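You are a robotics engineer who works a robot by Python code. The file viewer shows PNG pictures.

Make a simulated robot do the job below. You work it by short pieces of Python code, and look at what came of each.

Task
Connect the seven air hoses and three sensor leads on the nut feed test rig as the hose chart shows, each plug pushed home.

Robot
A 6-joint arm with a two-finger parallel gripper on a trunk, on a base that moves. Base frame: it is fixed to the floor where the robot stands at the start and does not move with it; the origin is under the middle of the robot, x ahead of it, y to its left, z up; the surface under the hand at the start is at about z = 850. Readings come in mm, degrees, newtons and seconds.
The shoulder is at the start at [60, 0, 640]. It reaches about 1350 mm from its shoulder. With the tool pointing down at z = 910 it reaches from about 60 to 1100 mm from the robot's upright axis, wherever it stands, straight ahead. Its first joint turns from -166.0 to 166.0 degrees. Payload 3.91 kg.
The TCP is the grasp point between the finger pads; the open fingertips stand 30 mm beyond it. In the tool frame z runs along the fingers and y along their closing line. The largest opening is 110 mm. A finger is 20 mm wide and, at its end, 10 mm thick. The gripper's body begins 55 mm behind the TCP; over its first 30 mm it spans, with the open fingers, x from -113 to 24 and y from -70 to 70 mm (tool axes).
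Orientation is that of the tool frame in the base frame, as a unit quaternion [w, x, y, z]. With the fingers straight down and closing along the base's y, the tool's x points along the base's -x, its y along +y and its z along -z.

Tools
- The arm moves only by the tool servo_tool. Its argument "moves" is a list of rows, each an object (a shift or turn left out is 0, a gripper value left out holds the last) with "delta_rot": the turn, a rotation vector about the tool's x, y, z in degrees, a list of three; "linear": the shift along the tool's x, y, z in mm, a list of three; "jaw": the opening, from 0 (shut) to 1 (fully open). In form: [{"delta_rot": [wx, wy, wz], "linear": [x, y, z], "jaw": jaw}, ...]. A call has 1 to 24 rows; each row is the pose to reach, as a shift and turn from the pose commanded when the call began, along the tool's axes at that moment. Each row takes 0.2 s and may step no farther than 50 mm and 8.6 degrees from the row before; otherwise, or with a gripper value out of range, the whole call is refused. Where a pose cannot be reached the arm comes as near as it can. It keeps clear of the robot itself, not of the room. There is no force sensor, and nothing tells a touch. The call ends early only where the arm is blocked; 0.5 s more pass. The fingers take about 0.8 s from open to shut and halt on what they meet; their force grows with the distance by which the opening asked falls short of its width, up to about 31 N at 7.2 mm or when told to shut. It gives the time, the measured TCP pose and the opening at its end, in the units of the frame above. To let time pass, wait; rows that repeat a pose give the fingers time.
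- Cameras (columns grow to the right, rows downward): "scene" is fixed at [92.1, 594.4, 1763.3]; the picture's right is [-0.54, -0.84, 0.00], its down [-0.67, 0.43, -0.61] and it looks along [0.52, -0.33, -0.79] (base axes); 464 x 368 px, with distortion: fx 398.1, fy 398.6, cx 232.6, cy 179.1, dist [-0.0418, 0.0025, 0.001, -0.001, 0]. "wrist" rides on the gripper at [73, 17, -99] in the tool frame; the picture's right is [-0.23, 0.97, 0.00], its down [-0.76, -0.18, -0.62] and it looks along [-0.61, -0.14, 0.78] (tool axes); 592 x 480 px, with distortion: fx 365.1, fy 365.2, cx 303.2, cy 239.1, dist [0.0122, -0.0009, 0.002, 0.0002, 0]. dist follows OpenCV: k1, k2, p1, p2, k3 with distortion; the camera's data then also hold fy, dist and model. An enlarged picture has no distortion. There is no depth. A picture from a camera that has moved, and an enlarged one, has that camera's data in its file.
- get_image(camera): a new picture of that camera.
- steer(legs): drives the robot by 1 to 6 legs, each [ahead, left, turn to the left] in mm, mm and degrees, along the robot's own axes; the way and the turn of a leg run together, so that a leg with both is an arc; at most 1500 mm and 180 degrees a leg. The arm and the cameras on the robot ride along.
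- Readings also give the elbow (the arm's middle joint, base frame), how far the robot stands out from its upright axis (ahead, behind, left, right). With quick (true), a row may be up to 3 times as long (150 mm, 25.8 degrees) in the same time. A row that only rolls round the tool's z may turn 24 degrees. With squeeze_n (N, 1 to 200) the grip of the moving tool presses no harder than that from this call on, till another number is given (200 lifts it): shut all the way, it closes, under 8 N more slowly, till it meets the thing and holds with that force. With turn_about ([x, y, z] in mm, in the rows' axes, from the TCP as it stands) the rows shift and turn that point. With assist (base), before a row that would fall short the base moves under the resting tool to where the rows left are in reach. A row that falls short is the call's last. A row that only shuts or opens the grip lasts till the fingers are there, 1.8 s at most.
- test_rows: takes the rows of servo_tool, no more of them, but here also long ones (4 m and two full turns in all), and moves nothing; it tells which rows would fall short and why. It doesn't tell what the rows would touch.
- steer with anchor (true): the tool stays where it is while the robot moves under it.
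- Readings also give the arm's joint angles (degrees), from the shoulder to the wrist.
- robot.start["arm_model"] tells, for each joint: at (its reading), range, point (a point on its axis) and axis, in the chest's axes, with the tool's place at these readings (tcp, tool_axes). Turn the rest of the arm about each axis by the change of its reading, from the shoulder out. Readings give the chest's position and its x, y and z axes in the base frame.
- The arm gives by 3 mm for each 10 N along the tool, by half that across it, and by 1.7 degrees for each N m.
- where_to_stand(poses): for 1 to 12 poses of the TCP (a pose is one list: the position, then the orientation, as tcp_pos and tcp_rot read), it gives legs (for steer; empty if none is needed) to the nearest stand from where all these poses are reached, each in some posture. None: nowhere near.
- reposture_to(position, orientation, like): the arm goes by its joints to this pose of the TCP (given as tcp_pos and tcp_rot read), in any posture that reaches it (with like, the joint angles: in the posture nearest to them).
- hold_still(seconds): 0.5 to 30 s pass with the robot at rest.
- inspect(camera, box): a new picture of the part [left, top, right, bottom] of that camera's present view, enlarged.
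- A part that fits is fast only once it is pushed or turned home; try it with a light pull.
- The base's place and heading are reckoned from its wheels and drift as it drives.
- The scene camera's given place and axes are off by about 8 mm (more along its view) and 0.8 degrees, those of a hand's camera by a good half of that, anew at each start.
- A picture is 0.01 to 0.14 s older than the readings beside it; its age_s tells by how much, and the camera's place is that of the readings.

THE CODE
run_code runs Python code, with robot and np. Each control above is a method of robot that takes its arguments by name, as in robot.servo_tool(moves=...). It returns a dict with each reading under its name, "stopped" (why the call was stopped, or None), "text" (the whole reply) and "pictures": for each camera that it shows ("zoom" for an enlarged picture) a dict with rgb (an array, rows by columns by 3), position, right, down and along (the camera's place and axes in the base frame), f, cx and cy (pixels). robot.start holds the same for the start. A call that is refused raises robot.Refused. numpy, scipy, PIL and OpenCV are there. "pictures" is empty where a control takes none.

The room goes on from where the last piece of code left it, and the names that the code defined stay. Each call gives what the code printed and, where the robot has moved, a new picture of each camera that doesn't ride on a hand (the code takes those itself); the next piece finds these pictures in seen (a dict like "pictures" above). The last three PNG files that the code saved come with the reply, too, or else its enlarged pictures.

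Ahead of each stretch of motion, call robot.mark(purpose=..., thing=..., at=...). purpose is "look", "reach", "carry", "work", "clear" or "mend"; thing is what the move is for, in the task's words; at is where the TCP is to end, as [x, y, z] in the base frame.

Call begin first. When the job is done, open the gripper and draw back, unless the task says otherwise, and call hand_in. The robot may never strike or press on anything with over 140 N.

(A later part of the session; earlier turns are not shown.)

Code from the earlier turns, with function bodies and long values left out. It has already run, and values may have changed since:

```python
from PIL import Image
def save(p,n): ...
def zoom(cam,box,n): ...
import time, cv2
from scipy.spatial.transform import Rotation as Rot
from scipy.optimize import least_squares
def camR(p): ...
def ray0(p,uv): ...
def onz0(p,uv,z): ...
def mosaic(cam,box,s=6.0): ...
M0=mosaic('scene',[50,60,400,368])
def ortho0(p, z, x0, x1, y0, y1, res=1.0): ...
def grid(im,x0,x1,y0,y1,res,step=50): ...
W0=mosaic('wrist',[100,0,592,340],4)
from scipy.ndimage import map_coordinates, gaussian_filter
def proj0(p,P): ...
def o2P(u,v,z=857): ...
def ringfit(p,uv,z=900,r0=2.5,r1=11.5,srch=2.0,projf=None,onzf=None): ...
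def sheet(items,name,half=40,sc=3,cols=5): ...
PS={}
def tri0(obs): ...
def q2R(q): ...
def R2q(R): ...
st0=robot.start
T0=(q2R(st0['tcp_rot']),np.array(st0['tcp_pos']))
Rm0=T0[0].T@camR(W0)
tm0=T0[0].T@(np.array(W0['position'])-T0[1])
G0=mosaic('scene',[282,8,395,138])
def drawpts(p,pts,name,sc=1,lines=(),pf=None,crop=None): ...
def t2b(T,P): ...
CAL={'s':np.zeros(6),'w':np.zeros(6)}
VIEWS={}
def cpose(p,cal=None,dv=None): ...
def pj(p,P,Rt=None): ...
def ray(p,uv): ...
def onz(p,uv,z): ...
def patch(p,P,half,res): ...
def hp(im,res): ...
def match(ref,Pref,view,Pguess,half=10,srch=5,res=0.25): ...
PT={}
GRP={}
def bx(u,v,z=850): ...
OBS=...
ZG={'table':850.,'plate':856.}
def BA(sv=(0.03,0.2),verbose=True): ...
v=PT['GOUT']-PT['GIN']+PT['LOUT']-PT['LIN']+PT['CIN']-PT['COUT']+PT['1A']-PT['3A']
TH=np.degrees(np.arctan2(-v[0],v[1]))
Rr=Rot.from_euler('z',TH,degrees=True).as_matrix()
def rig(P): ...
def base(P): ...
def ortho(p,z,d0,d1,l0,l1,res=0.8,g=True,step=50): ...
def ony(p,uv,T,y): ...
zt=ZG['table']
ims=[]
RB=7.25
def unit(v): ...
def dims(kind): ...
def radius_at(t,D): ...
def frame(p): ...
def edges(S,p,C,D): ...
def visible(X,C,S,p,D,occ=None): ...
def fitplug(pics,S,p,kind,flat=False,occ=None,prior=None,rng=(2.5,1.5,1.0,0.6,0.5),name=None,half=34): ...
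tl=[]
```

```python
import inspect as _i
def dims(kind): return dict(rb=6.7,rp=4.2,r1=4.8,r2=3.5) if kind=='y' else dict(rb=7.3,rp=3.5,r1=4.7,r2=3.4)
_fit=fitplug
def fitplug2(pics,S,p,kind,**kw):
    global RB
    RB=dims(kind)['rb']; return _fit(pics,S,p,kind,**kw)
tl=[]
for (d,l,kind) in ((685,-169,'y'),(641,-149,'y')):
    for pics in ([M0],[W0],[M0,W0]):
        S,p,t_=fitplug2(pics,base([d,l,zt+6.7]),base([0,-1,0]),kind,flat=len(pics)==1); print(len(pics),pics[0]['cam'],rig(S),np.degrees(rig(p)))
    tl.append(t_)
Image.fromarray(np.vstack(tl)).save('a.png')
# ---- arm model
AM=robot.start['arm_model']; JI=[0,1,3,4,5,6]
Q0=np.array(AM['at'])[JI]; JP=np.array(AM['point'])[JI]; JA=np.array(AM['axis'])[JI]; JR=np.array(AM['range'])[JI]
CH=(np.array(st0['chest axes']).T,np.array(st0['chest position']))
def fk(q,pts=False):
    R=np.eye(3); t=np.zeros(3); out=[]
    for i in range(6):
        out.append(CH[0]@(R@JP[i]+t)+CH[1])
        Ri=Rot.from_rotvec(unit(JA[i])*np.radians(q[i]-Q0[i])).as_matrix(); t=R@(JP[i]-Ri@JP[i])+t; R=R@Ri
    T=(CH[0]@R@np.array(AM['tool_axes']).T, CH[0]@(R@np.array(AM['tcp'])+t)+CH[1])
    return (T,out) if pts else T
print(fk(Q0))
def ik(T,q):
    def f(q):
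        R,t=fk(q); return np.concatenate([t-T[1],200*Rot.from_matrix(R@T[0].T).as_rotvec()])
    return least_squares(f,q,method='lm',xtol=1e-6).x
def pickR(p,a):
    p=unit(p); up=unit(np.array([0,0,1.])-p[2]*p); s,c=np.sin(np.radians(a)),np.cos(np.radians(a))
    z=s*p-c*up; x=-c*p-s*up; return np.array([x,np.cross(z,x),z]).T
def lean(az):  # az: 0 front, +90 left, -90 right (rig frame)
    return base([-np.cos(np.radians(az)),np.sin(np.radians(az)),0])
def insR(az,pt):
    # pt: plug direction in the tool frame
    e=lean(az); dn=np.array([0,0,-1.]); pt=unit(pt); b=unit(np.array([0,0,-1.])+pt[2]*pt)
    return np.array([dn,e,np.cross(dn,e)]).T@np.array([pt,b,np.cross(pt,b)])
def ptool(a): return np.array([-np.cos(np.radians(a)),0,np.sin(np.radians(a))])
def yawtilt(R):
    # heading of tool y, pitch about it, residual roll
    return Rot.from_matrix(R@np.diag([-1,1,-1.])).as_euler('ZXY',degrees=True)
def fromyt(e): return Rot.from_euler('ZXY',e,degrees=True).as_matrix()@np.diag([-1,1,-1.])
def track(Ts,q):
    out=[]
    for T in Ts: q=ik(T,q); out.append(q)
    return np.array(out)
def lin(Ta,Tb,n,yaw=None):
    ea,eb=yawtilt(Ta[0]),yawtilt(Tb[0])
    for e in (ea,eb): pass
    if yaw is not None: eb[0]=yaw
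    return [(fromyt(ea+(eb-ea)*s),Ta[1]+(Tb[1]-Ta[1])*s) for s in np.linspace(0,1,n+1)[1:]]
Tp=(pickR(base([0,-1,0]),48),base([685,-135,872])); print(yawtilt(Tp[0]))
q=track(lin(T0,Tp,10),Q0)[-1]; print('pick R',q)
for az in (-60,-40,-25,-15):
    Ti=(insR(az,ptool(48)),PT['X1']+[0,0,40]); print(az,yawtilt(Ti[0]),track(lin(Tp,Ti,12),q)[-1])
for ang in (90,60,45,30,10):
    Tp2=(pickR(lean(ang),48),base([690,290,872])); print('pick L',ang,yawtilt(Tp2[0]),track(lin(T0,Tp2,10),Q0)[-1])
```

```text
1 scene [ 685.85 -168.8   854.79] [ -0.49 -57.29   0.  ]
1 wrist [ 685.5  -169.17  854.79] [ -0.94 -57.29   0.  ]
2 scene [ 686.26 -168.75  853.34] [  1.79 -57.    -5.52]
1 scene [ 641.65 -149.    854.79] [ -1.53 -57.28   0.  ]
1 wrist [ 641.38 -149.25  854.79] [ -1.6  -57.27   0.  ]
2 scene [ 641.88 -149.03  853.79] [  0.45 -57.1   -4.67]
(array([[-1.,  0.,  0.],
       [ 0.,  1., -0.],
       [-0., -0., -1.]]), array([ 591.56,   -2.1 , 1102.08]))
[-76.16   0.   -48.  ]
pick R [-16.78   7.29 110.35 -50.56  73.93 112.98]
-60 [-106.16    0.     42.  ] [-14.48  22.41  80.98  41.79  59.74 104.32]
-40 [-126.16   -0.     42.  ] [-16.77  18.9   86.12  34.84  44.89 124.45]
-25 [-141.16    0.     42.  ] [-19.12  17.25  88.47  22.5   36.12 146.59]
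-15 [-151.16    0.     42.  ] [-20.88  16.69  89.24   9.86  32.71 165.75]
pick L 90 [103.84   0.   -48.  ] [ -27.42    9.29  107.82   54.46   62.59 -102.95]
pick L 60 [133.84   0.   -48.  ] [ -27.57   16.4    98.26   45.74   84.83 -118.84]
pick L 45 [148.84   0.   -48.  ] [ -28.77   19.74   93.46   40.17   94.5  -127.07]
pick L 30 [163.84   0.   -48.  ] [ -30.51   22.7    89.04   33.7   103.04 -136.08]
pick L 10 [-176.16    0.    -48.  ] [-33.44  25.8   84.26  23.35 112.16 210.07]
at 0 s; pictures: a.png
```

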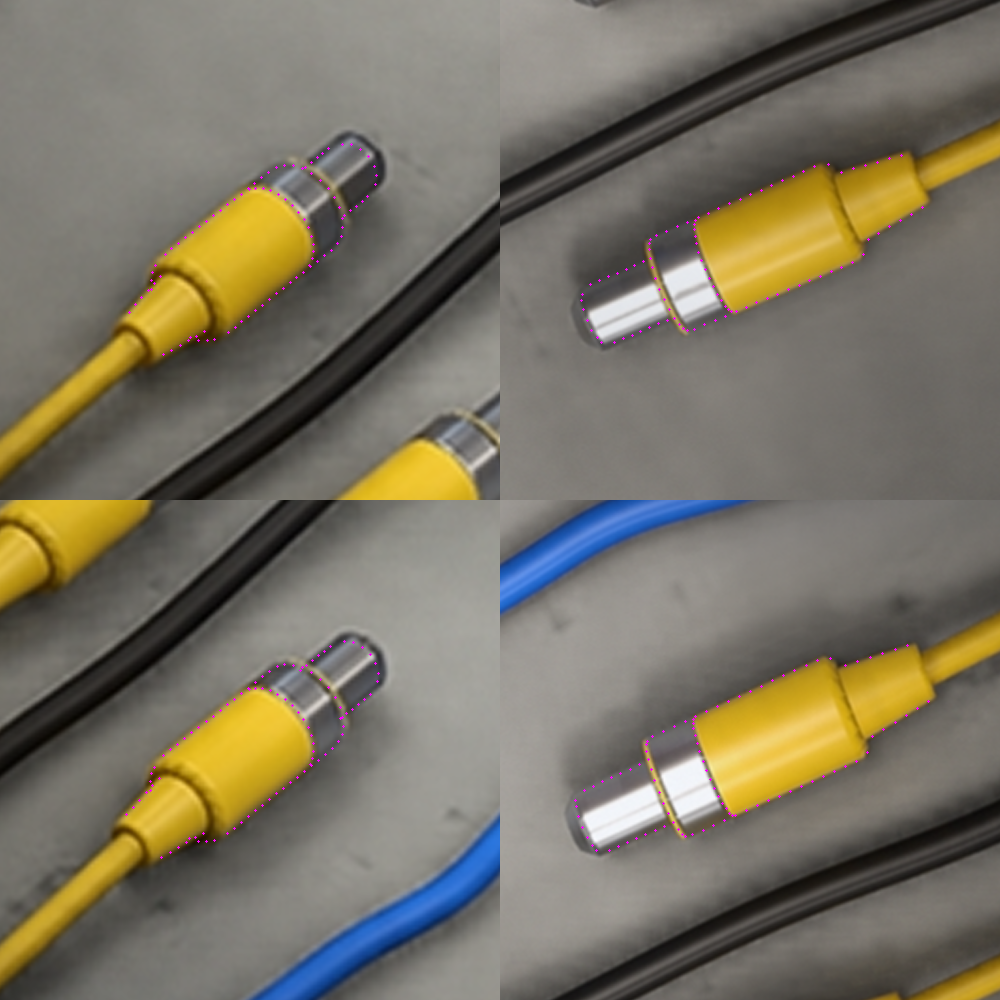

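```python
CMD=(T0[0].copy(),T0[1].copy()); JAW=1.0; LAST=st0; LOG=[]
def meas(r=None):
    r=r or LAST; return (q2R(r['tcp_rot']),np.array(r['tcp_pos'],float))
def qnow(): return np.array(LAST['joint angles'])[JI]
def rows_for(Ts,jaws,C):
    rows=[]
    for T,j in zip(Ts,jaws):
        row={'delta_rot':[float(x) for x in np.degrees(Rot.from_matrix(C[0].T@T[0]).as_rotvec())],'linear':[float(x) for x in C[0].T@(T[1]-C[1])]}
        if j is not None: row['jaw']=float(j)
        rows.append(row)
    return rows
def err():
    M=meas(); return rig(M[1]-CMD[1]),rig(np.degrees(Rot.from_matrix(M[0]@CMD[0].T).as_rotvec()))
def run(Ts,jaws=None,quiet=False,**kw):
    global CMD,LAST,JAW
    if jaws is None or np.isscalar(jaws): jaws=[jaws]*len(Ts)
    n=int(np.ceil(len(Ts)/24)); cuts=np.linspace(0,len(Ts),n+1).round().astype(int)
    for a,b in zip(cuts[:-1],cuts[1:]):
        r=robot.servo_tool(moves=rows_for(Ts[a:b],jaws[a:b],CMD),**kw); LAST=r; CMD=(Ts[b-1][0].copy(),Ts[b-1][1].copy()); LOG.append((CMD,meas(),qnow()))
        if r['stopped']:
            print('STOPPED',r['text']); CMD=meas(); raise RuntimeError('stopped')
    if not quiet: print('t',r['time'],'tcp',rig(meas()[1]),'err',*err(),'gap',r['finger_gap'],'q',qnow())
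    return r
def vec(T,yaw=None):
    e=yawtilt(T[0])
    if yaw is not None: e[0]+=360*round((yaw-e[0])/360)
    return np.concatenate([T[1],e])
YAW=0.
def path(wps,v=38,w=8.2,blend=40,ease=(True,True),start=None,nmin=1):
    """wps: 6-vectors (pos, yaw, roll, pitch); corners are rounded"""
    W=[start if start is not None else vec(CMD,YAW)]+[np.array(x,float) for x in wps]
    sc=np.array([1,1,1,v/w,v/w,v/w]); pts=[W[0]]
    for i in range(1,len(W)-1):
        a,b,c=W[i-1],W[i],W[i+1]; la,lc=np.linalg.norm((a-b)*sc),np.linalg.norm((c-b)*sc)
        bl=blend[i-1] if np.ndim(blend) else blend
        p0=b+(a-b)*min(0.5,bl/la); p2=b+(c-b)*min(0.5,bl/lc)
        pts+=[(1-s)**2*p0+2*s*(1-s)*b+s*s*p2 for s in np.linspace(0,1,12)]
    pts.append(W[-1]); D=[pts[0]]
    for a,b in zip(pts[:-1],pts[1:]):
        m=max(1,int(np.linalg.norm((b-a)*sc)/2)); D+=[a+(b-a)*s for s in np.linspace(0,1,m+1)[1:]]
    D=np.array(D); Rs=Rot.from_euler('ZXY',D[:,3:],degrees=True)
    dt=np.maximum(np.linalg.norm(np.diff(D[:,:3],axis=0),axis=1)/v,np.degrees((Rs[:-1].inv()*Rs[1:]).magnitude())/w)+1e-9
    s=np.concatenate([[0],np.cumsum(dt)]); L=s[-1]
    for n in range(nmin,400):
        st=np.ones(n)
        if ease[0] and n>2: st[0]=0.5
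        if ease[1] and n>2: st[-1]=0.4
        if ease[1] and n>4: st[-2]=0.75
        if st.sum()>=L: break
    ss=np.cumsum(st)/st.sum()*L; V=np.stack([np.interp(ss,s,D[:,i]) for i in range(6)],1)
    return [(fromyt(x[3:]),x[:3]) for x in V],V
def go(wps,jaw=None,kw={},**k):
    global YAW
    Ts,V=path(wps,**k); r=run(Ts,jaw,**kw); YAW=V[-1][3]; return r
def wv(Prig,yaw,pitch): return np.concatenate([base(Prig),[yaw,0,pitch]])
def addview(n,box=(0,0,592,400),s=3):
    p=mosaic('wrist',list(box),s); p['T']=meas(); p['gap']=LAST['finger_gap']; VIEWS[n]=p
    print('mount',p['T'][0].T@(np.array(p['position'])-p['T'][1]),np.degrees(Rot.from_matrix((p['T'][0].T@camR(p))@Rm0.T).as_rotvec())); return p
S1,p1,_=fitplug2([M0,W0],base([685,-169,zt+6.7]),base([0,-1,0]),'y',flat=True); print(rig(S1),rig(p1))
robot.mark(purpose='reach',thing='right plug of a yellow sensor lead (for X1)',at=[float(x) for x in base([686,-135,868])])
go([wv([650,-115,1005],-45,-25)],jaw=0.27)
W1=addview('W1'); save(W1,'a.png')
print(LAST['pictures'].keys())
```

```text
[ 685.63 -169.03  854.79] [-0.01 -1.    0.  ]
t 2.9 tcp [ 649.77 -115.37 1005.8 ] err [-0.23 -0.37  0.8 ] [ 0.09 -0.1  -0.17] gap 29.6 q [-11.1  -4.8 104.  -22.3  67.7  62.5]
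mount [ 73.72  16.5  -97.73] [ 0.01  0.   -0.13]
dict_keys([])
at 3 s; pictures: scene, a.png
```

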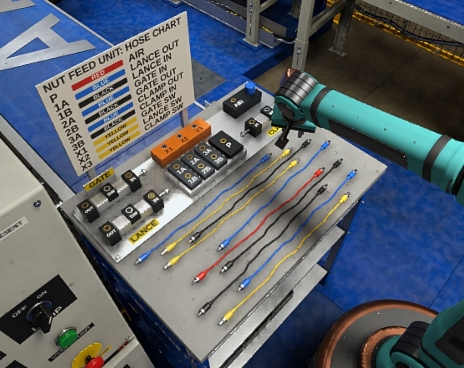

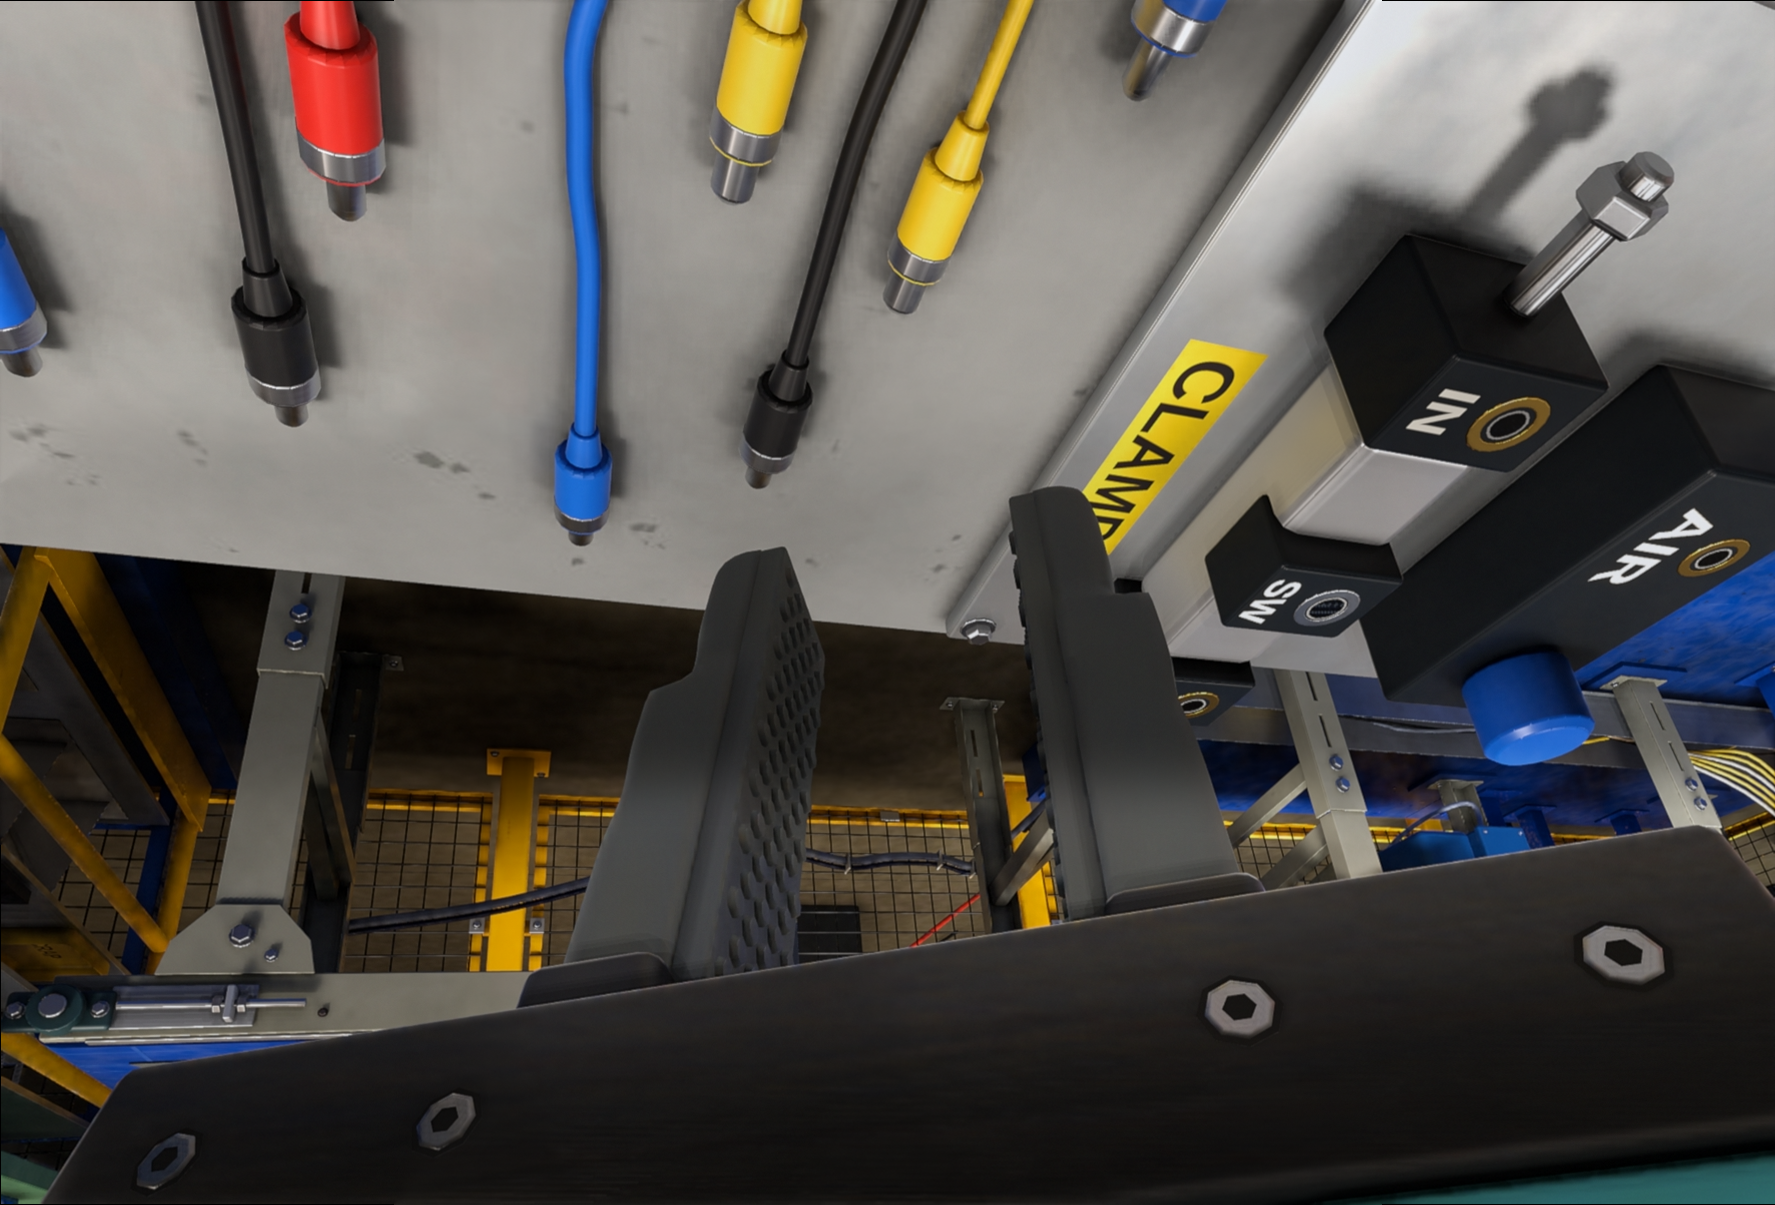

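```python
G1=mosaic('scene',[250,55,345,155]); T1=meas()
def boxlines(T,lo,hi):
    c=np.array([[x,y,z] for x in (lo[0],hi[0]) for y in (lo[1],hi[1]) for z in (lo[2],hi[2])],float); P=t2b(T,c)
    return [(P[i],P[j]) for i in range(8) for j in range(i) if (c[i]!=c[j]).sum()==1]
drawpts(G1,[t2b(T1,[73,17,-99])],'a.png',sc=2,pf=pj,lines=boxlines(T1,(-10,14.8,-30),(10,24.8,30))+boxlines(T1,(-10,-24.8,-30),(10,-14.8,30))+boxlines(T1,(-24,-55,-85),(24,55,-55)))
def auto_obs(W,srch=4,ports=None,thr=0.75):
    h,w=W['rgb'].shape[:2]; items=[]
    for k in list(PT):
        uv=pj(W,PT[k]); R,t=cpose(W)
        if ((PT[k]-t)@R)[2]<20 or not(30<uv[0]<w-30 and 30<uv[1]<h-30): continue
        if k in PS:
            if ports is None or k not in ports: continue
            uv,c=match(M0,onz(M0,PS[k],PT[k][2]),W,PT[k],half=10,srch=srch)
            uv,c2=ringfit(W,uv,z=PT[k][2],srch=0.8,r1=10.5,projf=pj,onzf=onz); OBS.append((k,W,uv,0.5)); items.append((W,uv,k)); print(k,round(c,2),round(c2,1))
            if not any(o[0]==k and o[1] is M0 for o in OBS): OBS.append((k,M0,PS[k],0.3))
        else:
            o=[o for o in OBS if o[0]==k][0]
            uv,c=match(o[1],onz(o[1],o[2],PT[k][2]),W,PT[k],half=9,srch=srch); print(k,round(c,2))
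            if c>thr: OBS.append((k,W,uv,1.0)); items.append((W,uv,k))
    return items
it=auto_obs(W1,srch=6,ports=('CIN','CSW','AIR')); sheet(it,'b.png',half=50,sc=2)
```

```text
s1 1.0
s2 0.72
s3 0.87
s4 0.85
s5 1.0
s6 0.96
cl1 0.99
cl2 0.7
CIN 0.95 6.2
CSW 0.95 11.8
AIR 0.83 10.3
at 3 s; pictures: a.png, b.png
```

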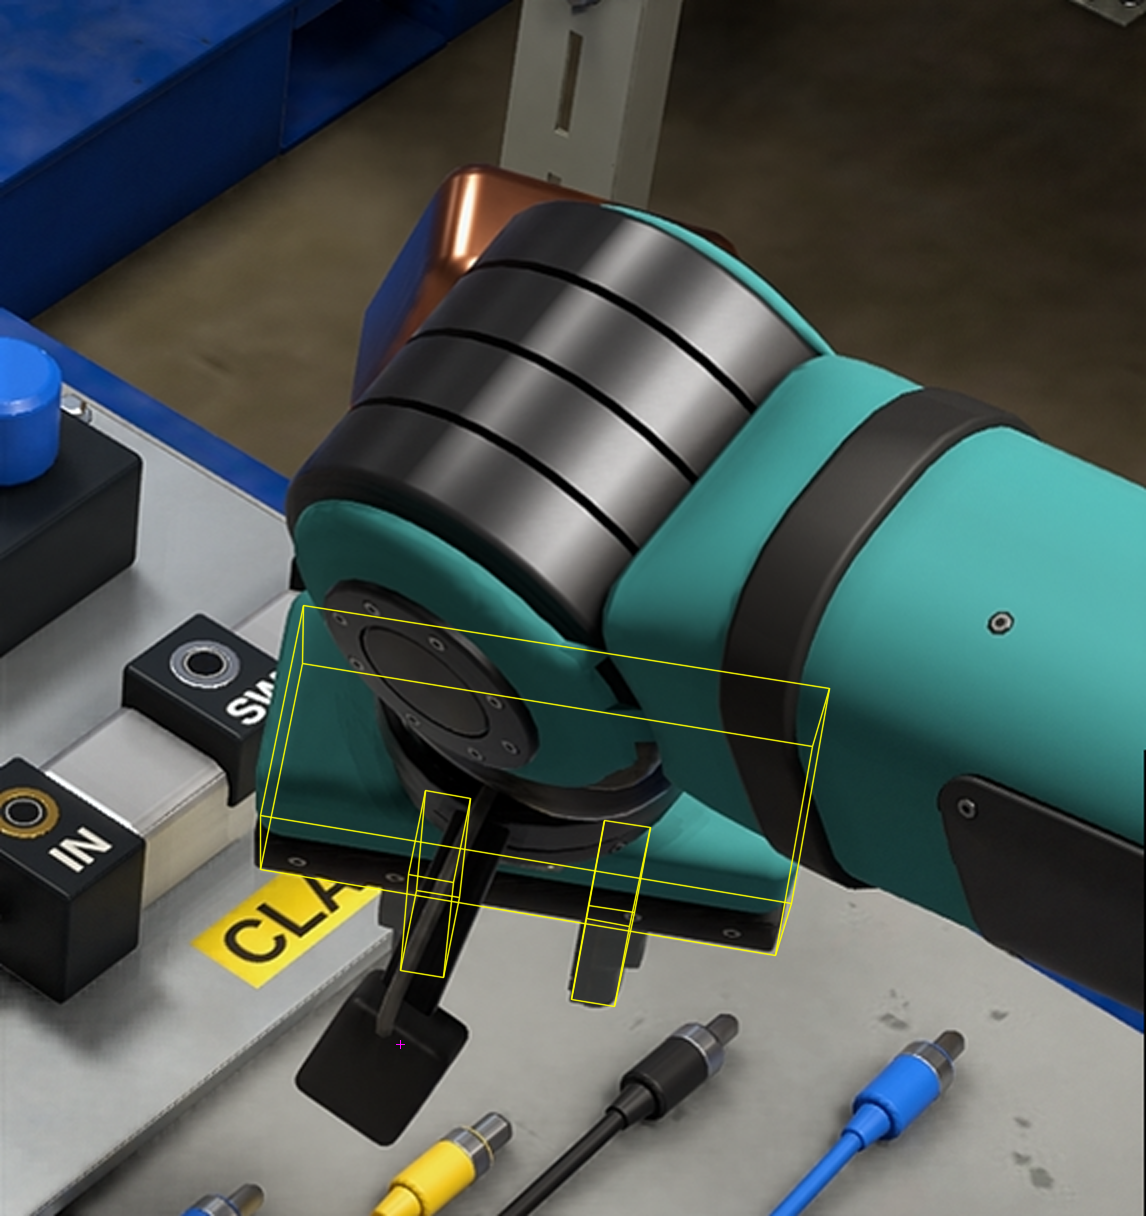

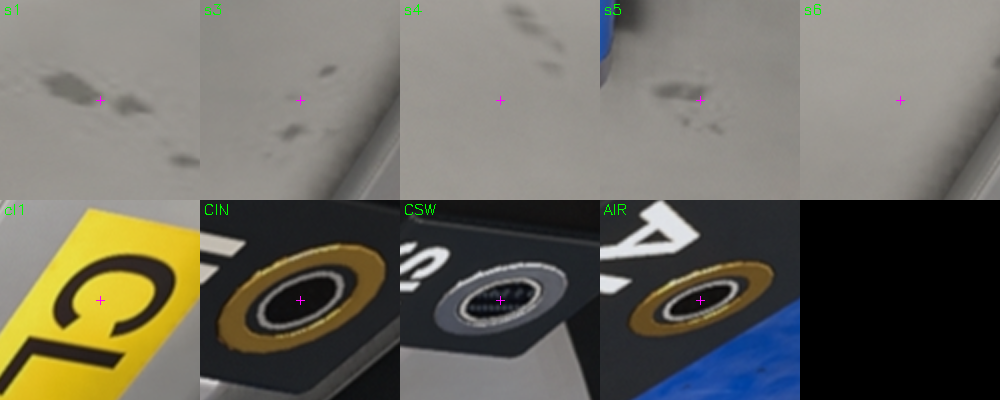

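```python
OBS[:]=[o for o in OBS if o[0]!='s6']; PT.pop('s6'); GRP.pop('s6')
sd=BA(sv=(0.1,0.6))
for k in ('CIN','CSW','3B','COUT','AIR'): print(k,rig(PT[k]),sd[k])
def tritool(obs):
    A=np.zeros((3,3)); b=np.zeros(3); L=[]
    for p,T,uv in obs:
        t,d=ray(p,uv); t=(t-T[1])@T[0]; d=d@T[0]; Mx=np.eye(3)-np.outer(d,d); A+=Mx; b+=Mx@t; L.append((Mx,t))
    X=np.linalg.solve(A,b); return X,[round(float(np.linalg.norm(Mx@(X-o))),1) for Mx,o in L]
print(tritool([(G0,T0,np.array([135,562])/2),(G1,T1,np.array([465,175])/2)]))
print(tritool([(G0,T0,np.array([62,825])/2),(G1,T1,np.array([368,310])/2)]))
for uv in ((465,172),(368,310),(355,395),(735,245)):
    print(uv,[ (ony(G1,np.array(uv)/2,T1,y)) for y in (50,40,30,-10,-20)])
def onzt(p,uv,T,z):
    t,d=ray(p,uv); t=(t-T[1])@T[0]; d=d@T[0]; return t+d*(z-t[2])/d[2]
for uv in ((465,172),(368,310),(355,395),(735,245)):
    print(uv,[ (onzt(G1,np.array(uv)/2,T1,z)) for z in (-30,-55,-90,-120)])
```

```text
scene [ 0.75 -0.13 -0.74 -0.11  0.63 12.71] sd [0.19 0.22 0.21 4.61 3.73 4.56]
wrist [ 0.11 -0.41  0.14  0.93 -0.89 -4.99] sd [0.22 0.23 0.19 0.78 0.7  0.81]
{'table': np.float64(849.6039047254463), 'plate': np.float64(857.6079743048658)} [1.53 1.55]
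W0 [-0.05 -0.01 -0.03  0.36 -0.48 -0.03]
W1 [ 0.03 -0.02  0.01 -0.12  0.71  0.14]
rms 0.2420302444473323 [('s4', 'wrist', np.float64(0.6)), ('s3', 'wrist', np.float64(0.5)), ('s4', 'wrist', np.float64(0.5)), ('cl2', 'scene', np.float64(0.4)), ('s3', 'scene', np.float64(0.3)), ('s2', 'scene', np.float64(0.3))]
tool [ 0.15 -0.41  0.7   0.73 -0.35 -0.04 -0.12 -0.5  -0.38 -0.6  -0.24  0.27]
CIN [ 822.16 -148.28  897.28] [1.74 1.22 1.36]
CSW [ 822.06 -219.01  903.32] [1.7  1.33 1.37]
3B [803.89  35.31 896.71] [1.89 1.37 1.54]
COUT [ 821.62 -289.63  897.79] [1.86 1.56 1.54]
AIR [ 935.1  -181.56  896.86] [2.17 1.65 1.52]
(array([-115.12,   37.41, -107.22]), [0.5, 0.5])
(array([-107.51,   54.73,  -56.44]), [0.2, 0.2])
(465, 172) [array([-252.36,   50.  ,  135.07]), array([-144.28,   40.  ,  -55.95]), array([ -36.2 ,   30.  , -246.97]), array([  396.11,   -10.  , -1011.05]), array([  504.19,   -20.  , -1202.07])]
(368, 310) [array([ -70.26,   50.  , -127.5 ]), array([   7.38,   40.  , -274.64]), array([  85.03,   30.  , -421.77]), array([  395.6 ,   -10.  , -1010.32]), array([  473.25,   -20.  , -1157.45])]
(355, 395) [array([ -57.7 ,   50.  , -114.96]), array([  17.85,   40.  , -264.19]), array([  93.39,   30.  , -413.42]), array([  395.57,   -10.  , -1010.35]), array([  471.11,   -20.  , -1159.58])]
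(735, 245) [array([ 3328.99,    50.  , -6272.58]), array([ 2838.5 ,    40.  , -5392.67]), array([ 2348.02,    30.  , -4512.75]), array([ 386.08,  -10.  , -993.1 ]), array([-104.41,  -20.  , -113.19])]
(465, 172) [array([-158.97,   41.36,  -30.  ]), array([-144.82,   40.05,  -55.  ]), array([-125.02,   38.22,  -90.  ]), array([-108.04,   36.65, -120.  ])]
(368, 310) [array([-121.72,   56.63,  -30.  ]), array([-108.52,   54.93,  -55.  ]), array([-90.05,  52.55, -90.  ]), array([ -74.22,   50.51, -120.  ])]
(355, 395) [array([-100.7 ,   55.69,  -30.  ]), array([-88.05,  54.02, -55.  ]), array([-70.33,  51.67, -90.  ]), array([ -55.14,   49.66, -120.  ])]
(735, 245) [array([-150.78,  -20.95,  -30.  ]), array([-136.84,  -20.66,  -55.  ]), array([-117.33,  -20.26,  -90.  ]), array([-100.61,  -19.92, -120.  ])]
at 3 s; pictures: none, as the robot has not moved
```

```python
sd=BA(sv=(0.01,0.03))
sd=BA(sv=(0.1,0.5),verbose=False)
def pickT(S,p,kind,a=48,tc=-17,clr=1.0):
    R=pickR(p,a); p=unit(p); up=unit(np.array([0,0,1.])-p[2]*p)
    corner=S+tc*p-up*(dims(kind)['rb']-clr)
    return (R,corner-R@np.array([10,0,30.]))
S1,p1,_=fitplug2([M0,W0,W1],base([684,-170,856]),base([0,-1,0]),'y',flat=True); print(rig(S1),rig(p1))
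S1b,p1b,_=fitplug2([M0,W0,W1],S1,p1,'y',name='b.png'); print(rig(S1b),np.degrees(rig(p1b)))
Tp=pickT(S1,p1,'y'); pre=vec(Tp,YAW); pre[:3]+=-45*p1+[0,0,45]
go([pre],jaw=0.25)
W2=addview('W2'); save(W2,'a.png')
```

```text
scene [ 0.76  0.04 -0.65 -2.48  0.4  15.25] sd [0.1  0.16 0.19 3.65 2.   3.08]
wrist [ 0.18 -0.67  0.19  1.59 -0.51 -5.59] sd [0.1  0.14 0.18 0.62 0.47 0.82]
{'table': np.float64(850.2670495964475), 'plate': np.float64(858.7071779852247)} [0.6  0.72]
W0 [-0.  0. -0.  0. -0. -0.]
W1 [-0. -0.  0. -0.  0.  0.]
rms 0.4314611040690575 [('s4', 'wrist', np.float64(0.9)), ('CSW', 'wrist', np.float64(0.8)), ('CSW', 'wrist', np.float64(0.7)), ('s3', 'wrist', np.float64(0.6)), ('s4', 'wrist', np.float64(0.6)), ('s4', 'scene', np.float64(0.6))]
tool [ 0.71 -0.49  1.23  0.54 -0.71 -0.29 -0.32 -0.81 -0.93 -1.16 -0.72 -0.28]
[ 684.16 -170.32  856.4 ] [-0.01 -1.    0.  ]
[ 684.48 -170.44  855.66] [  0.4  -57.25  -2.34]
t 4.8 tcp [684.   -90.54 922.5 ] err [-0.89  2.18 -0.71] [ 0.04 -0.09 -0.11] gap 27.7 q [-20.7   5.5 106.5 -48.4  80.6 111.5]
mount [ 71.98  15.77 -98.16] [-0.02 -0.01 -0.33]
at 5 s; pictures: scene, b.png, a.png
```

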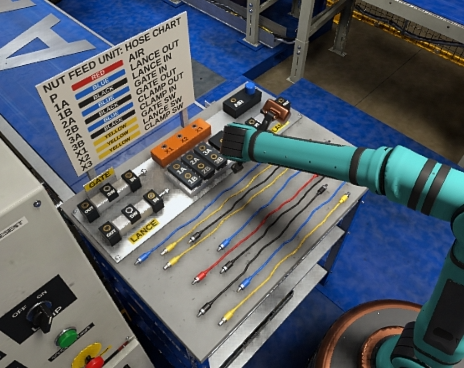

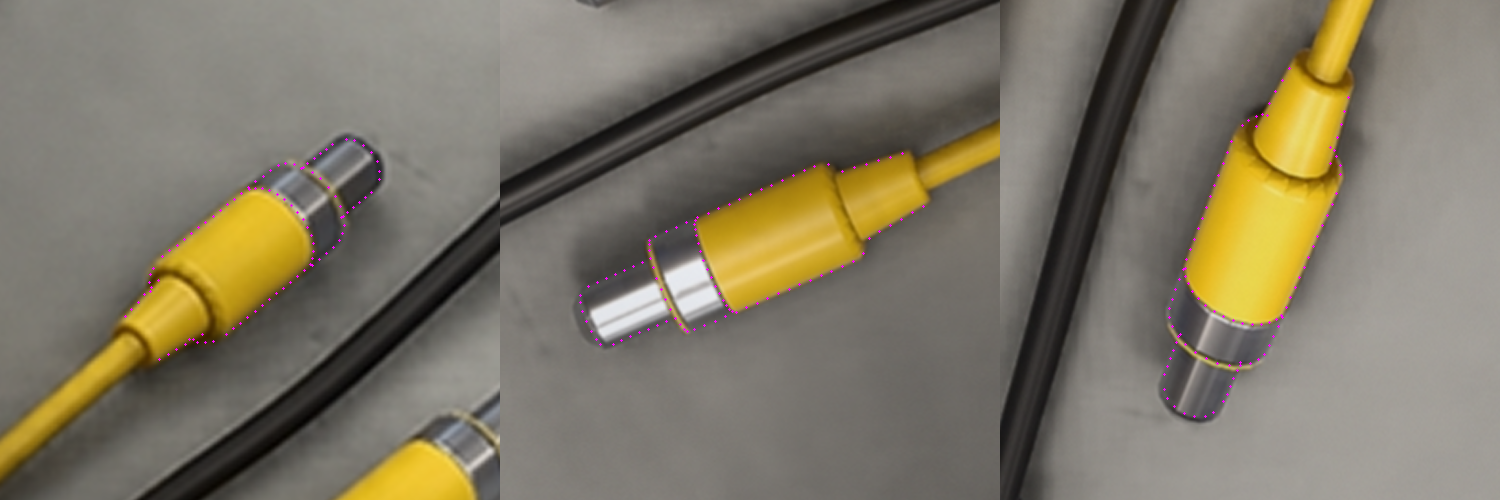

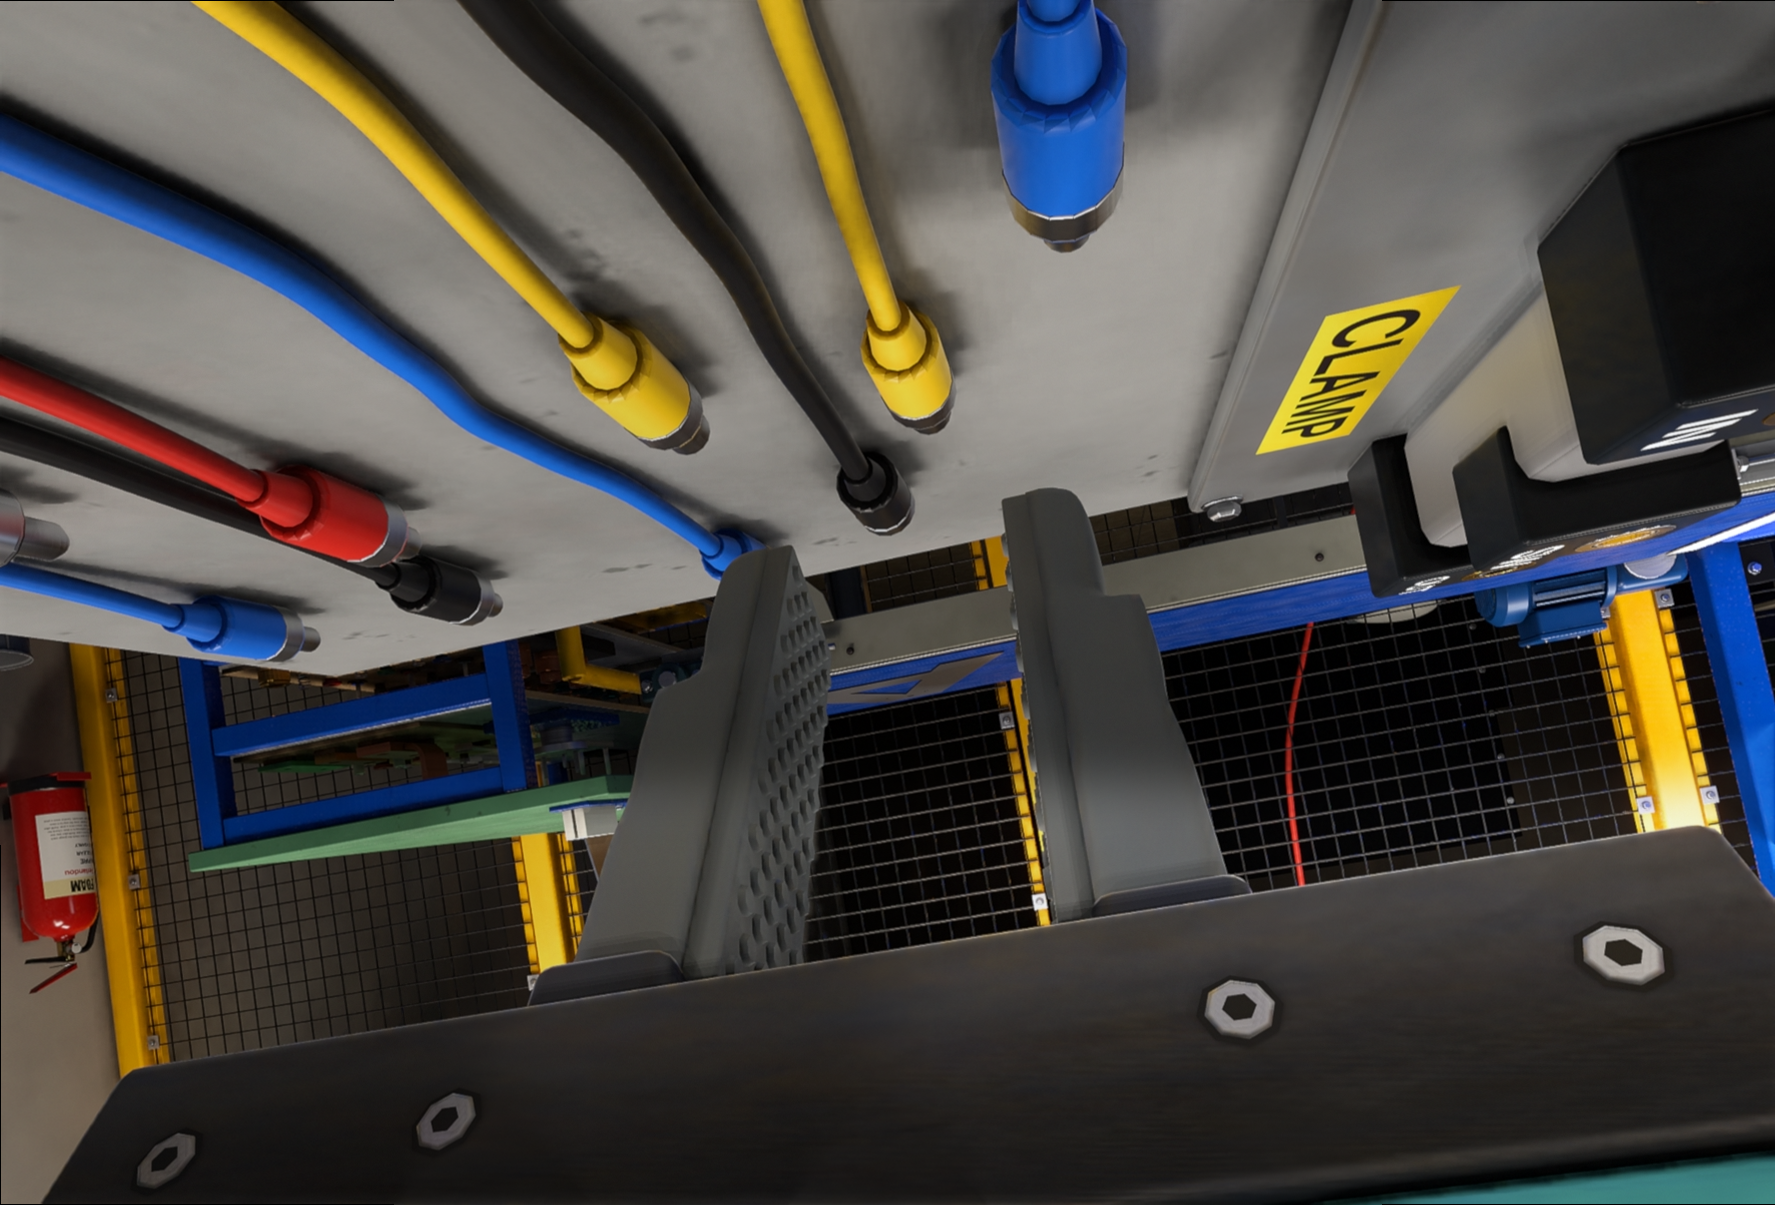

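```python
G2=mosaic('scene',[215,85,300,175]); T2=meas()
drawpts(G2,[t2b(T2,[73,17,-99]),t2b(T2,[-115,37,-107]),t2b(T2,[-107.5,54.7,-56])],'a.png',sc=2,pf=pj,lines=boxlines(T2,(-24,-55,-85),(24,55,-55)))
def quadfit(p,corners,skip=()):
    # subpixel edges of a yellow label
    im=p['rgb'].astype(np.float32); y=np.minimum(im[...,0],im[...,1]*1.2)-im[...,2]; y=cv2.GaussianBlur(y,(0,0),0.8)
    c=np.array(corners,float)
    for R_ in (9,4):
        L=[]
        for i in range(4):
            a,b=c[i],c[(i+1)%4]; n=unit([-(b-a)[1],(b-a)[0]]); 
            if n@(c.mean(0)-a)>0: n=-n
            ss=np.linspace(-R_,R_,73); P=[]
            for s in np.linspace(0.12,0.88,25):
                Q=a+(b-a)*s+ss[:,None]*n; v=map_coordinates(y,[Q[:,1],Q[:,0]],order=1); g=-np.gradient(v); j=g.argmax(); w=np.clip(g-0.5*g[j],0,None)*(np.abs(np.arange(73)-j)<15); P.append((Q*w[:,None]).sum(0)/w.sum())
            vx,vy,x0,y0=cv2.fitLine(np.array(P,np.float32),cv2.DIST_HUBER,0,0.01,0.01).ravel(); L.append(np.cross([x0,y0,1],[x0+vx,y0+vy,1]))
        c=np.array([(lambda h:h[:2]/h[2])(np.cross(L[i-1],L[i])) for i in range(4)])
    return c
cW2=quadfit(W2,[(1461,286),(1325,316),(1256,454),(1347,434)])
P4=[onz(W2,uv,ZG['plate']) for uv in cW2]; print([rig(x) for x in P4])
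cW0=quadfit(W0,[(1050,972),(1021,916),(753,1020),(785,1070)]); P4=[onz(W0,uv,ZG['plate']) for uv in cW0]; print([rig(x) for x in P4])
cM0=quadfit(M0,[pj(M0,x) for x in P4]); print([rig(onz(M0,uv,ZG['plate'])) for uv in cM0])
for i in range(4):
    k='cq%d'%i; PT[k]=P4[i]; GRP[k]='plate'; OBS+=[(k,M0,cM0[i],0.4),(k,W0,cW0[i],0.4),(k,W2,cW2[i],0.5)]
sheet([(W2,uv,'') for uv in cW2]+[(W0,uv,'') for uv in cW0]+[(M0,uv,'') for uv in cM0],'b.png',half=20,sc=4,cols=4)
for k in ('s1','s3','s4','s5'):
    o=[o for o in OBS if o[0]==k][1]; print(k,pj(W2,PT[k]),match(o[1],onz(o[1],o[2],PT[k][2]),W2,PT[k],half=9,srch=10))
```

```text
[array([ 783.65, -177.47,  857.71]), array([ 759.54, -177.43,  857.71]), array([ 758.97, -268.26,  857.71]), array([ 783.21, -267.96,  857.71])]
[array([ 783.76, -174.52,  857.71]), array([ 760.26, -174.37,  857.71]), array([ 760.09, -263.86,  857.71]), array([ 783.68, -263.85,  857.71])]
[array([ 783.89, -174.35,  857.71]), array([ 760.26, -174.21,  857.71]), array([ 760.  , -264.24,  857.71]), array([ 783.89, -264.17,  857.71])]
s1 [634.53 562.82] (array([628.87, 568.09]), 0.9853938817977905)
s3 [1150.2   462.15] (array([1144.88,  466.28]), 0.9921581745147705)
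s4 [463.81 616.85] (array([487.18, 615.  ]), 0.2578209340572357)
s5 [841.8  534.97] (array([836.22, 539.75]), 0.8014276623725891)
at 5 s; pictures: a.png, b.png
```

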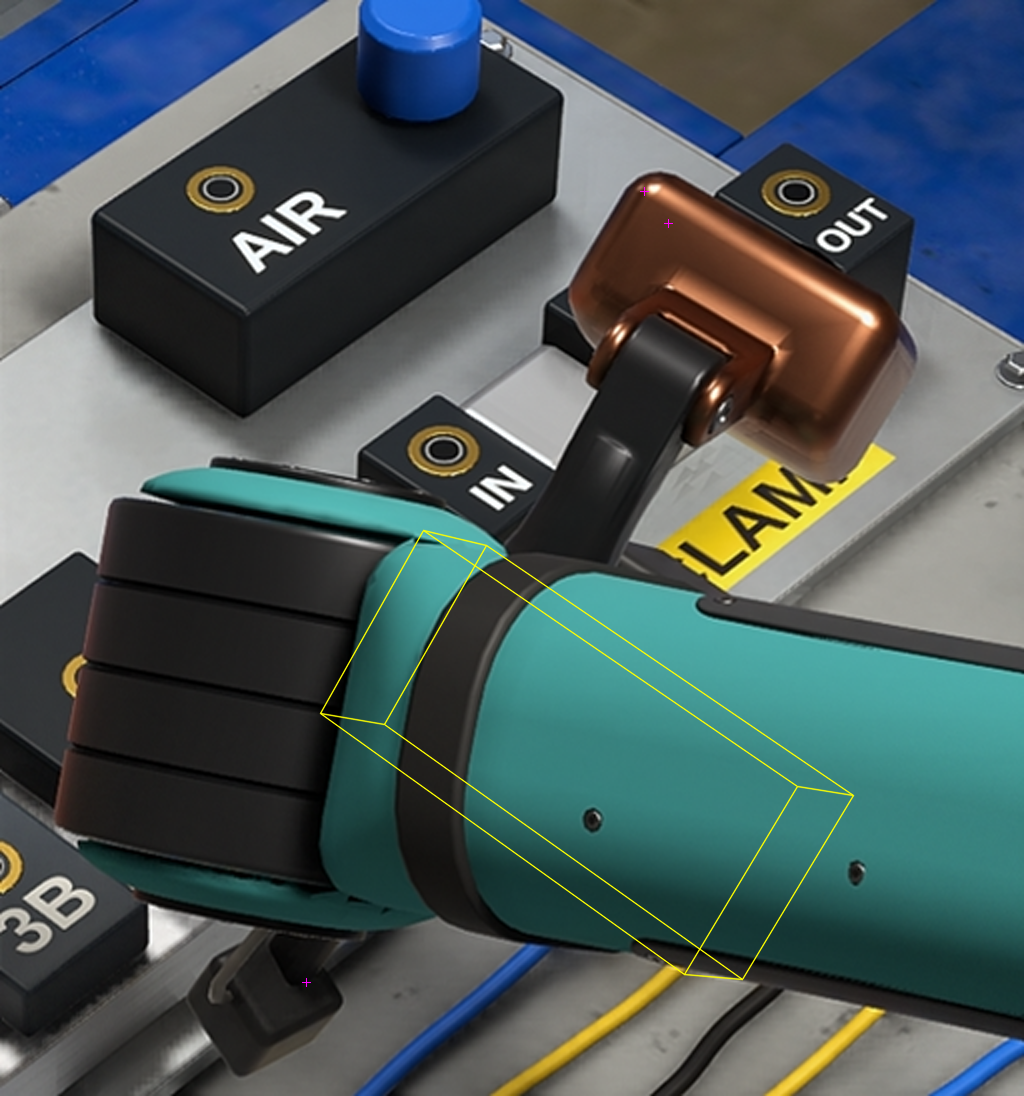

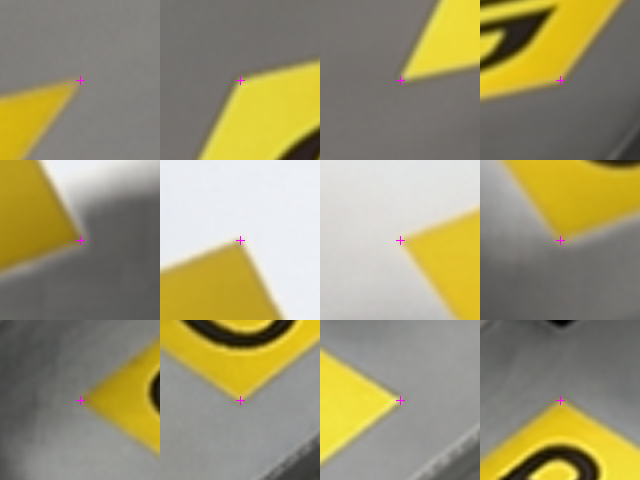

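```python
for k in ('s1','s3','s5'):
    o=[o for o in OBS if o[0]==k][1]; uv,c=match(o[1],onz(o[1],o[2],PT[k][2]),W2,PT[k],half=9,srch=10); OBS.append((k,W2,uv,1.0))
sd=BA(sv=(0.01,0.03)); print()
sd=BA(sv=(0.15,0.8))
W0['T']=T0
cm={'W0':T0,'W1':LOG[0][0],'W2':LOG[1][0]}
for n,p in VIEWS.items():
    for nm,T in (('read',p['T']),('cmd',cm[n])):
        R,t=cpose(p); 
        print(n,nm,'given',T[0].T@(p['_t']-T[1]),np.degrees(Rot.from_matrix((T[0].T@p['_R'])@Rm0.T).as_rotvec()),' fitted',T[0].T@(t-T[1]),np.degrees(Rot.from_matrix((T[0].T@R)@Rm0.T).as_rotvec()))
print(LAST['text'])
for i in range(3):
    r=robot.get_image(camera='wrist'); print(r['pictures']['wrist']['position'],r['pictures']['wrist']['along']*100,{k:v for k,v in r.items() if k not in('pictures',)})
print(W2['position'])
```

```text
scene [ 0.67 -0.13 -0.58  0.02 -1.56 13.08] sd [0.08 0.13 0.09 2.98 1.78 2.78]
wrist [ 0.16 -0.45  0.29  0.87 -0.56 -6.48] sd [0.06 0.09 0.08 0.51 0.37 0.74]
{'table': np.float64(850.8770356574328), 'plate': np.float64(859.1815322467785)} [0.38 0.39]
W0 [-0.   -0.   -0.    0.01 -0.   -0.  ]
W1 [ 0.    0.   -0.   -0.01  0.01  0.  ]
W2 [ 0.   -0.    0.    0.01 -0.   -0.  ]
rms 0.8172281445011573 [('s4', 'wrist', np.float64(2.4)), ('s1', 'wrist', np.float64(2.0)), ('s1', 'wrist', np.float64(1.8)), ('s4', 'wrist', np.float64(1.7)), ('s5', 'wrist', np.float64(1.5)), ('cq0', 'wrist', np.float64(1.3))]
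tool [ 1.21 -0.24  1.63  0.67 -1.2   0.04 -0.82 -0.73 -0.94 -0.83 -0.76  0.04]

scene [ 0.65 -0.29 -0.72  3.79 -1.97 15.82] sd [0.13 0.19 0.18 4.11 2.63 3.64]
wrist [ 0.14 -0.29  0.19  0.64 -0.86 -5.03] sd [0.13 0.21 0.14 0.7  0.47 0.81]
{'table': np.float64(850.8450548296448), 'plate': np.float64(859.0855748800677)} [0.95 0.92]
W0 [-0.03 -0.01  0.    0.34 -0.4  -0.12]
W1 [ 0.03  0.02 -0.03 -0.45  0.83  0.64]
W2 [ 0.01 -0.07  0.03  0.54 -0.04 -0.33]
rms 0.3600977124222595 [('cq2', 'wrist', np.float64(0.8)), ('cq3', 'wrist', np.float64(0.8)), ('cq0', 'wrist', np.float64(0.7)), ('cq2', 'scene', np.float64(0.7)), ('cq3', 'scene', np.float64(0.6)), ('cq1', 'wrist', np.float64(0.5))]
tool [ 0.06 -0.28  0.61  0.86 -0.49  0.01 -0.26 -0.48 -0.38 -0.69 -0.21  0.25]
W0 read given [ 74.47  17.55 -97.9 ] [0. 0. 0.]  fitted [  77.68   18.65 -101.17] [0.1  0.15 0.33]
W0 cmd given [ 74.47  17.55 -97.9 ] [0. 0. 0.]  fitted [  77.68   18.65 -101.17] [0.1  0.15 0.33]
W1 read given [ 73.72  16.5  -97.73] [ 0.01  0.   -0.13]  fitted [  77.83   18.27 -102.08] [0.09 0.19 0.23]
W1 cmd given [ 73.11  16.29 -98.42] [-0.04  0.03  0.08]  fitted [  77.21   18.07 -102.77] [0.04 0.22 0.44]
W2 read given [ 71.98  15.77 -98.16] [-0.02 -0.01 -0.33]  fitted [  75.69   17.76 -101.2 ] [-0.01  0.13  0.04]
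W2 cmd given [ 73.85  15.06 -99.35] [ 0.    0.03 -0.19]  fitted [  77.55   17.07 -102.39] [0.01 0.17 0.18]
time: 4.8
tcp_pos: [685.8, 75.7, 922.5]
tcp_rot: [0.319, 0.568, 0.716, -0.252]
finger_gap: 27.7
joint angles: [-20.7, 5.5, 0.0, 106.5, -48.4, 80.6, 111.5]
elbow: [158.2, 35.4, 1227.5]
joints allow a turn about the tool's z of: [60.0, -280.0]
robot x, y, heading: [-0.5, -1.1, 0.0]
stands out: [750.0, 305.0, 305.0, 305.0]
chest position: [62.3, 0.4, 639.0]
chest axes: [[1.0, 0.0, -0.0034], [0.0, 1.0, -0.0008], [0.0034, 0.0008, 1.0]]
[673.5 197.2 934.8] [  8.85 -99.34  -7.19] {'stopped': None, 'text': 'taken', 'taken': ''}
[673.5 197.2 934.8] [  8.85 -99.34  -7.19] {'stopped': None, 'text': 'taken', 'taken': ''}
[673.5 197.2 934.8] [  8.85 -99.34  -7.19] {'stopped': None, 'text': 'taken', 'taken': ''}
[673.5 197.2 934.8]
at 5 s; pictures: none, as the robot has not moved
```

```python
def nomT(p):
    R=p['_R']@Rm0.T; return (R,p['_t']-R@tm0)
def toolof(p):
    R,t=cpose(p); c=CAL['w']; Rm=Rm0@Rot.from_rotvec(np.radians(c[:3])).as_matrix(); tm=tm0+Rm0@c[3:]
    Rt=R@Rm.T; return (Rt,t-Rt@tm)
W0['gap']=109.8
it=[]
for W in (W0,W1,W2):
    for x,s in ((10,-1),(-10,-1),(10,1),(-10,1)):
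        it.append((W,pj(W,t2b(toolof(W),[x,s*W['gap']/2,30])),''))
sheet(it,'a.png',half=40,sc=4,cols=4); print([x[1] for x in it])
```

```text
[array([288.35, 805.3 ]), array([367.64, 950.15]), array([1355.09,  575.07]), array([1357.42,  754.1 ]), array([787.7 , 545.59]), array([829.05, 662.87]), array([1003.15,  499.09]), array([1029.04,  623.25]), array([794.42, 544.14]), array([835.3 , 661.63]), array([996.03, 500.63]), array([1022.44,  624.56])]
at 5 s; pictures: a.png
```

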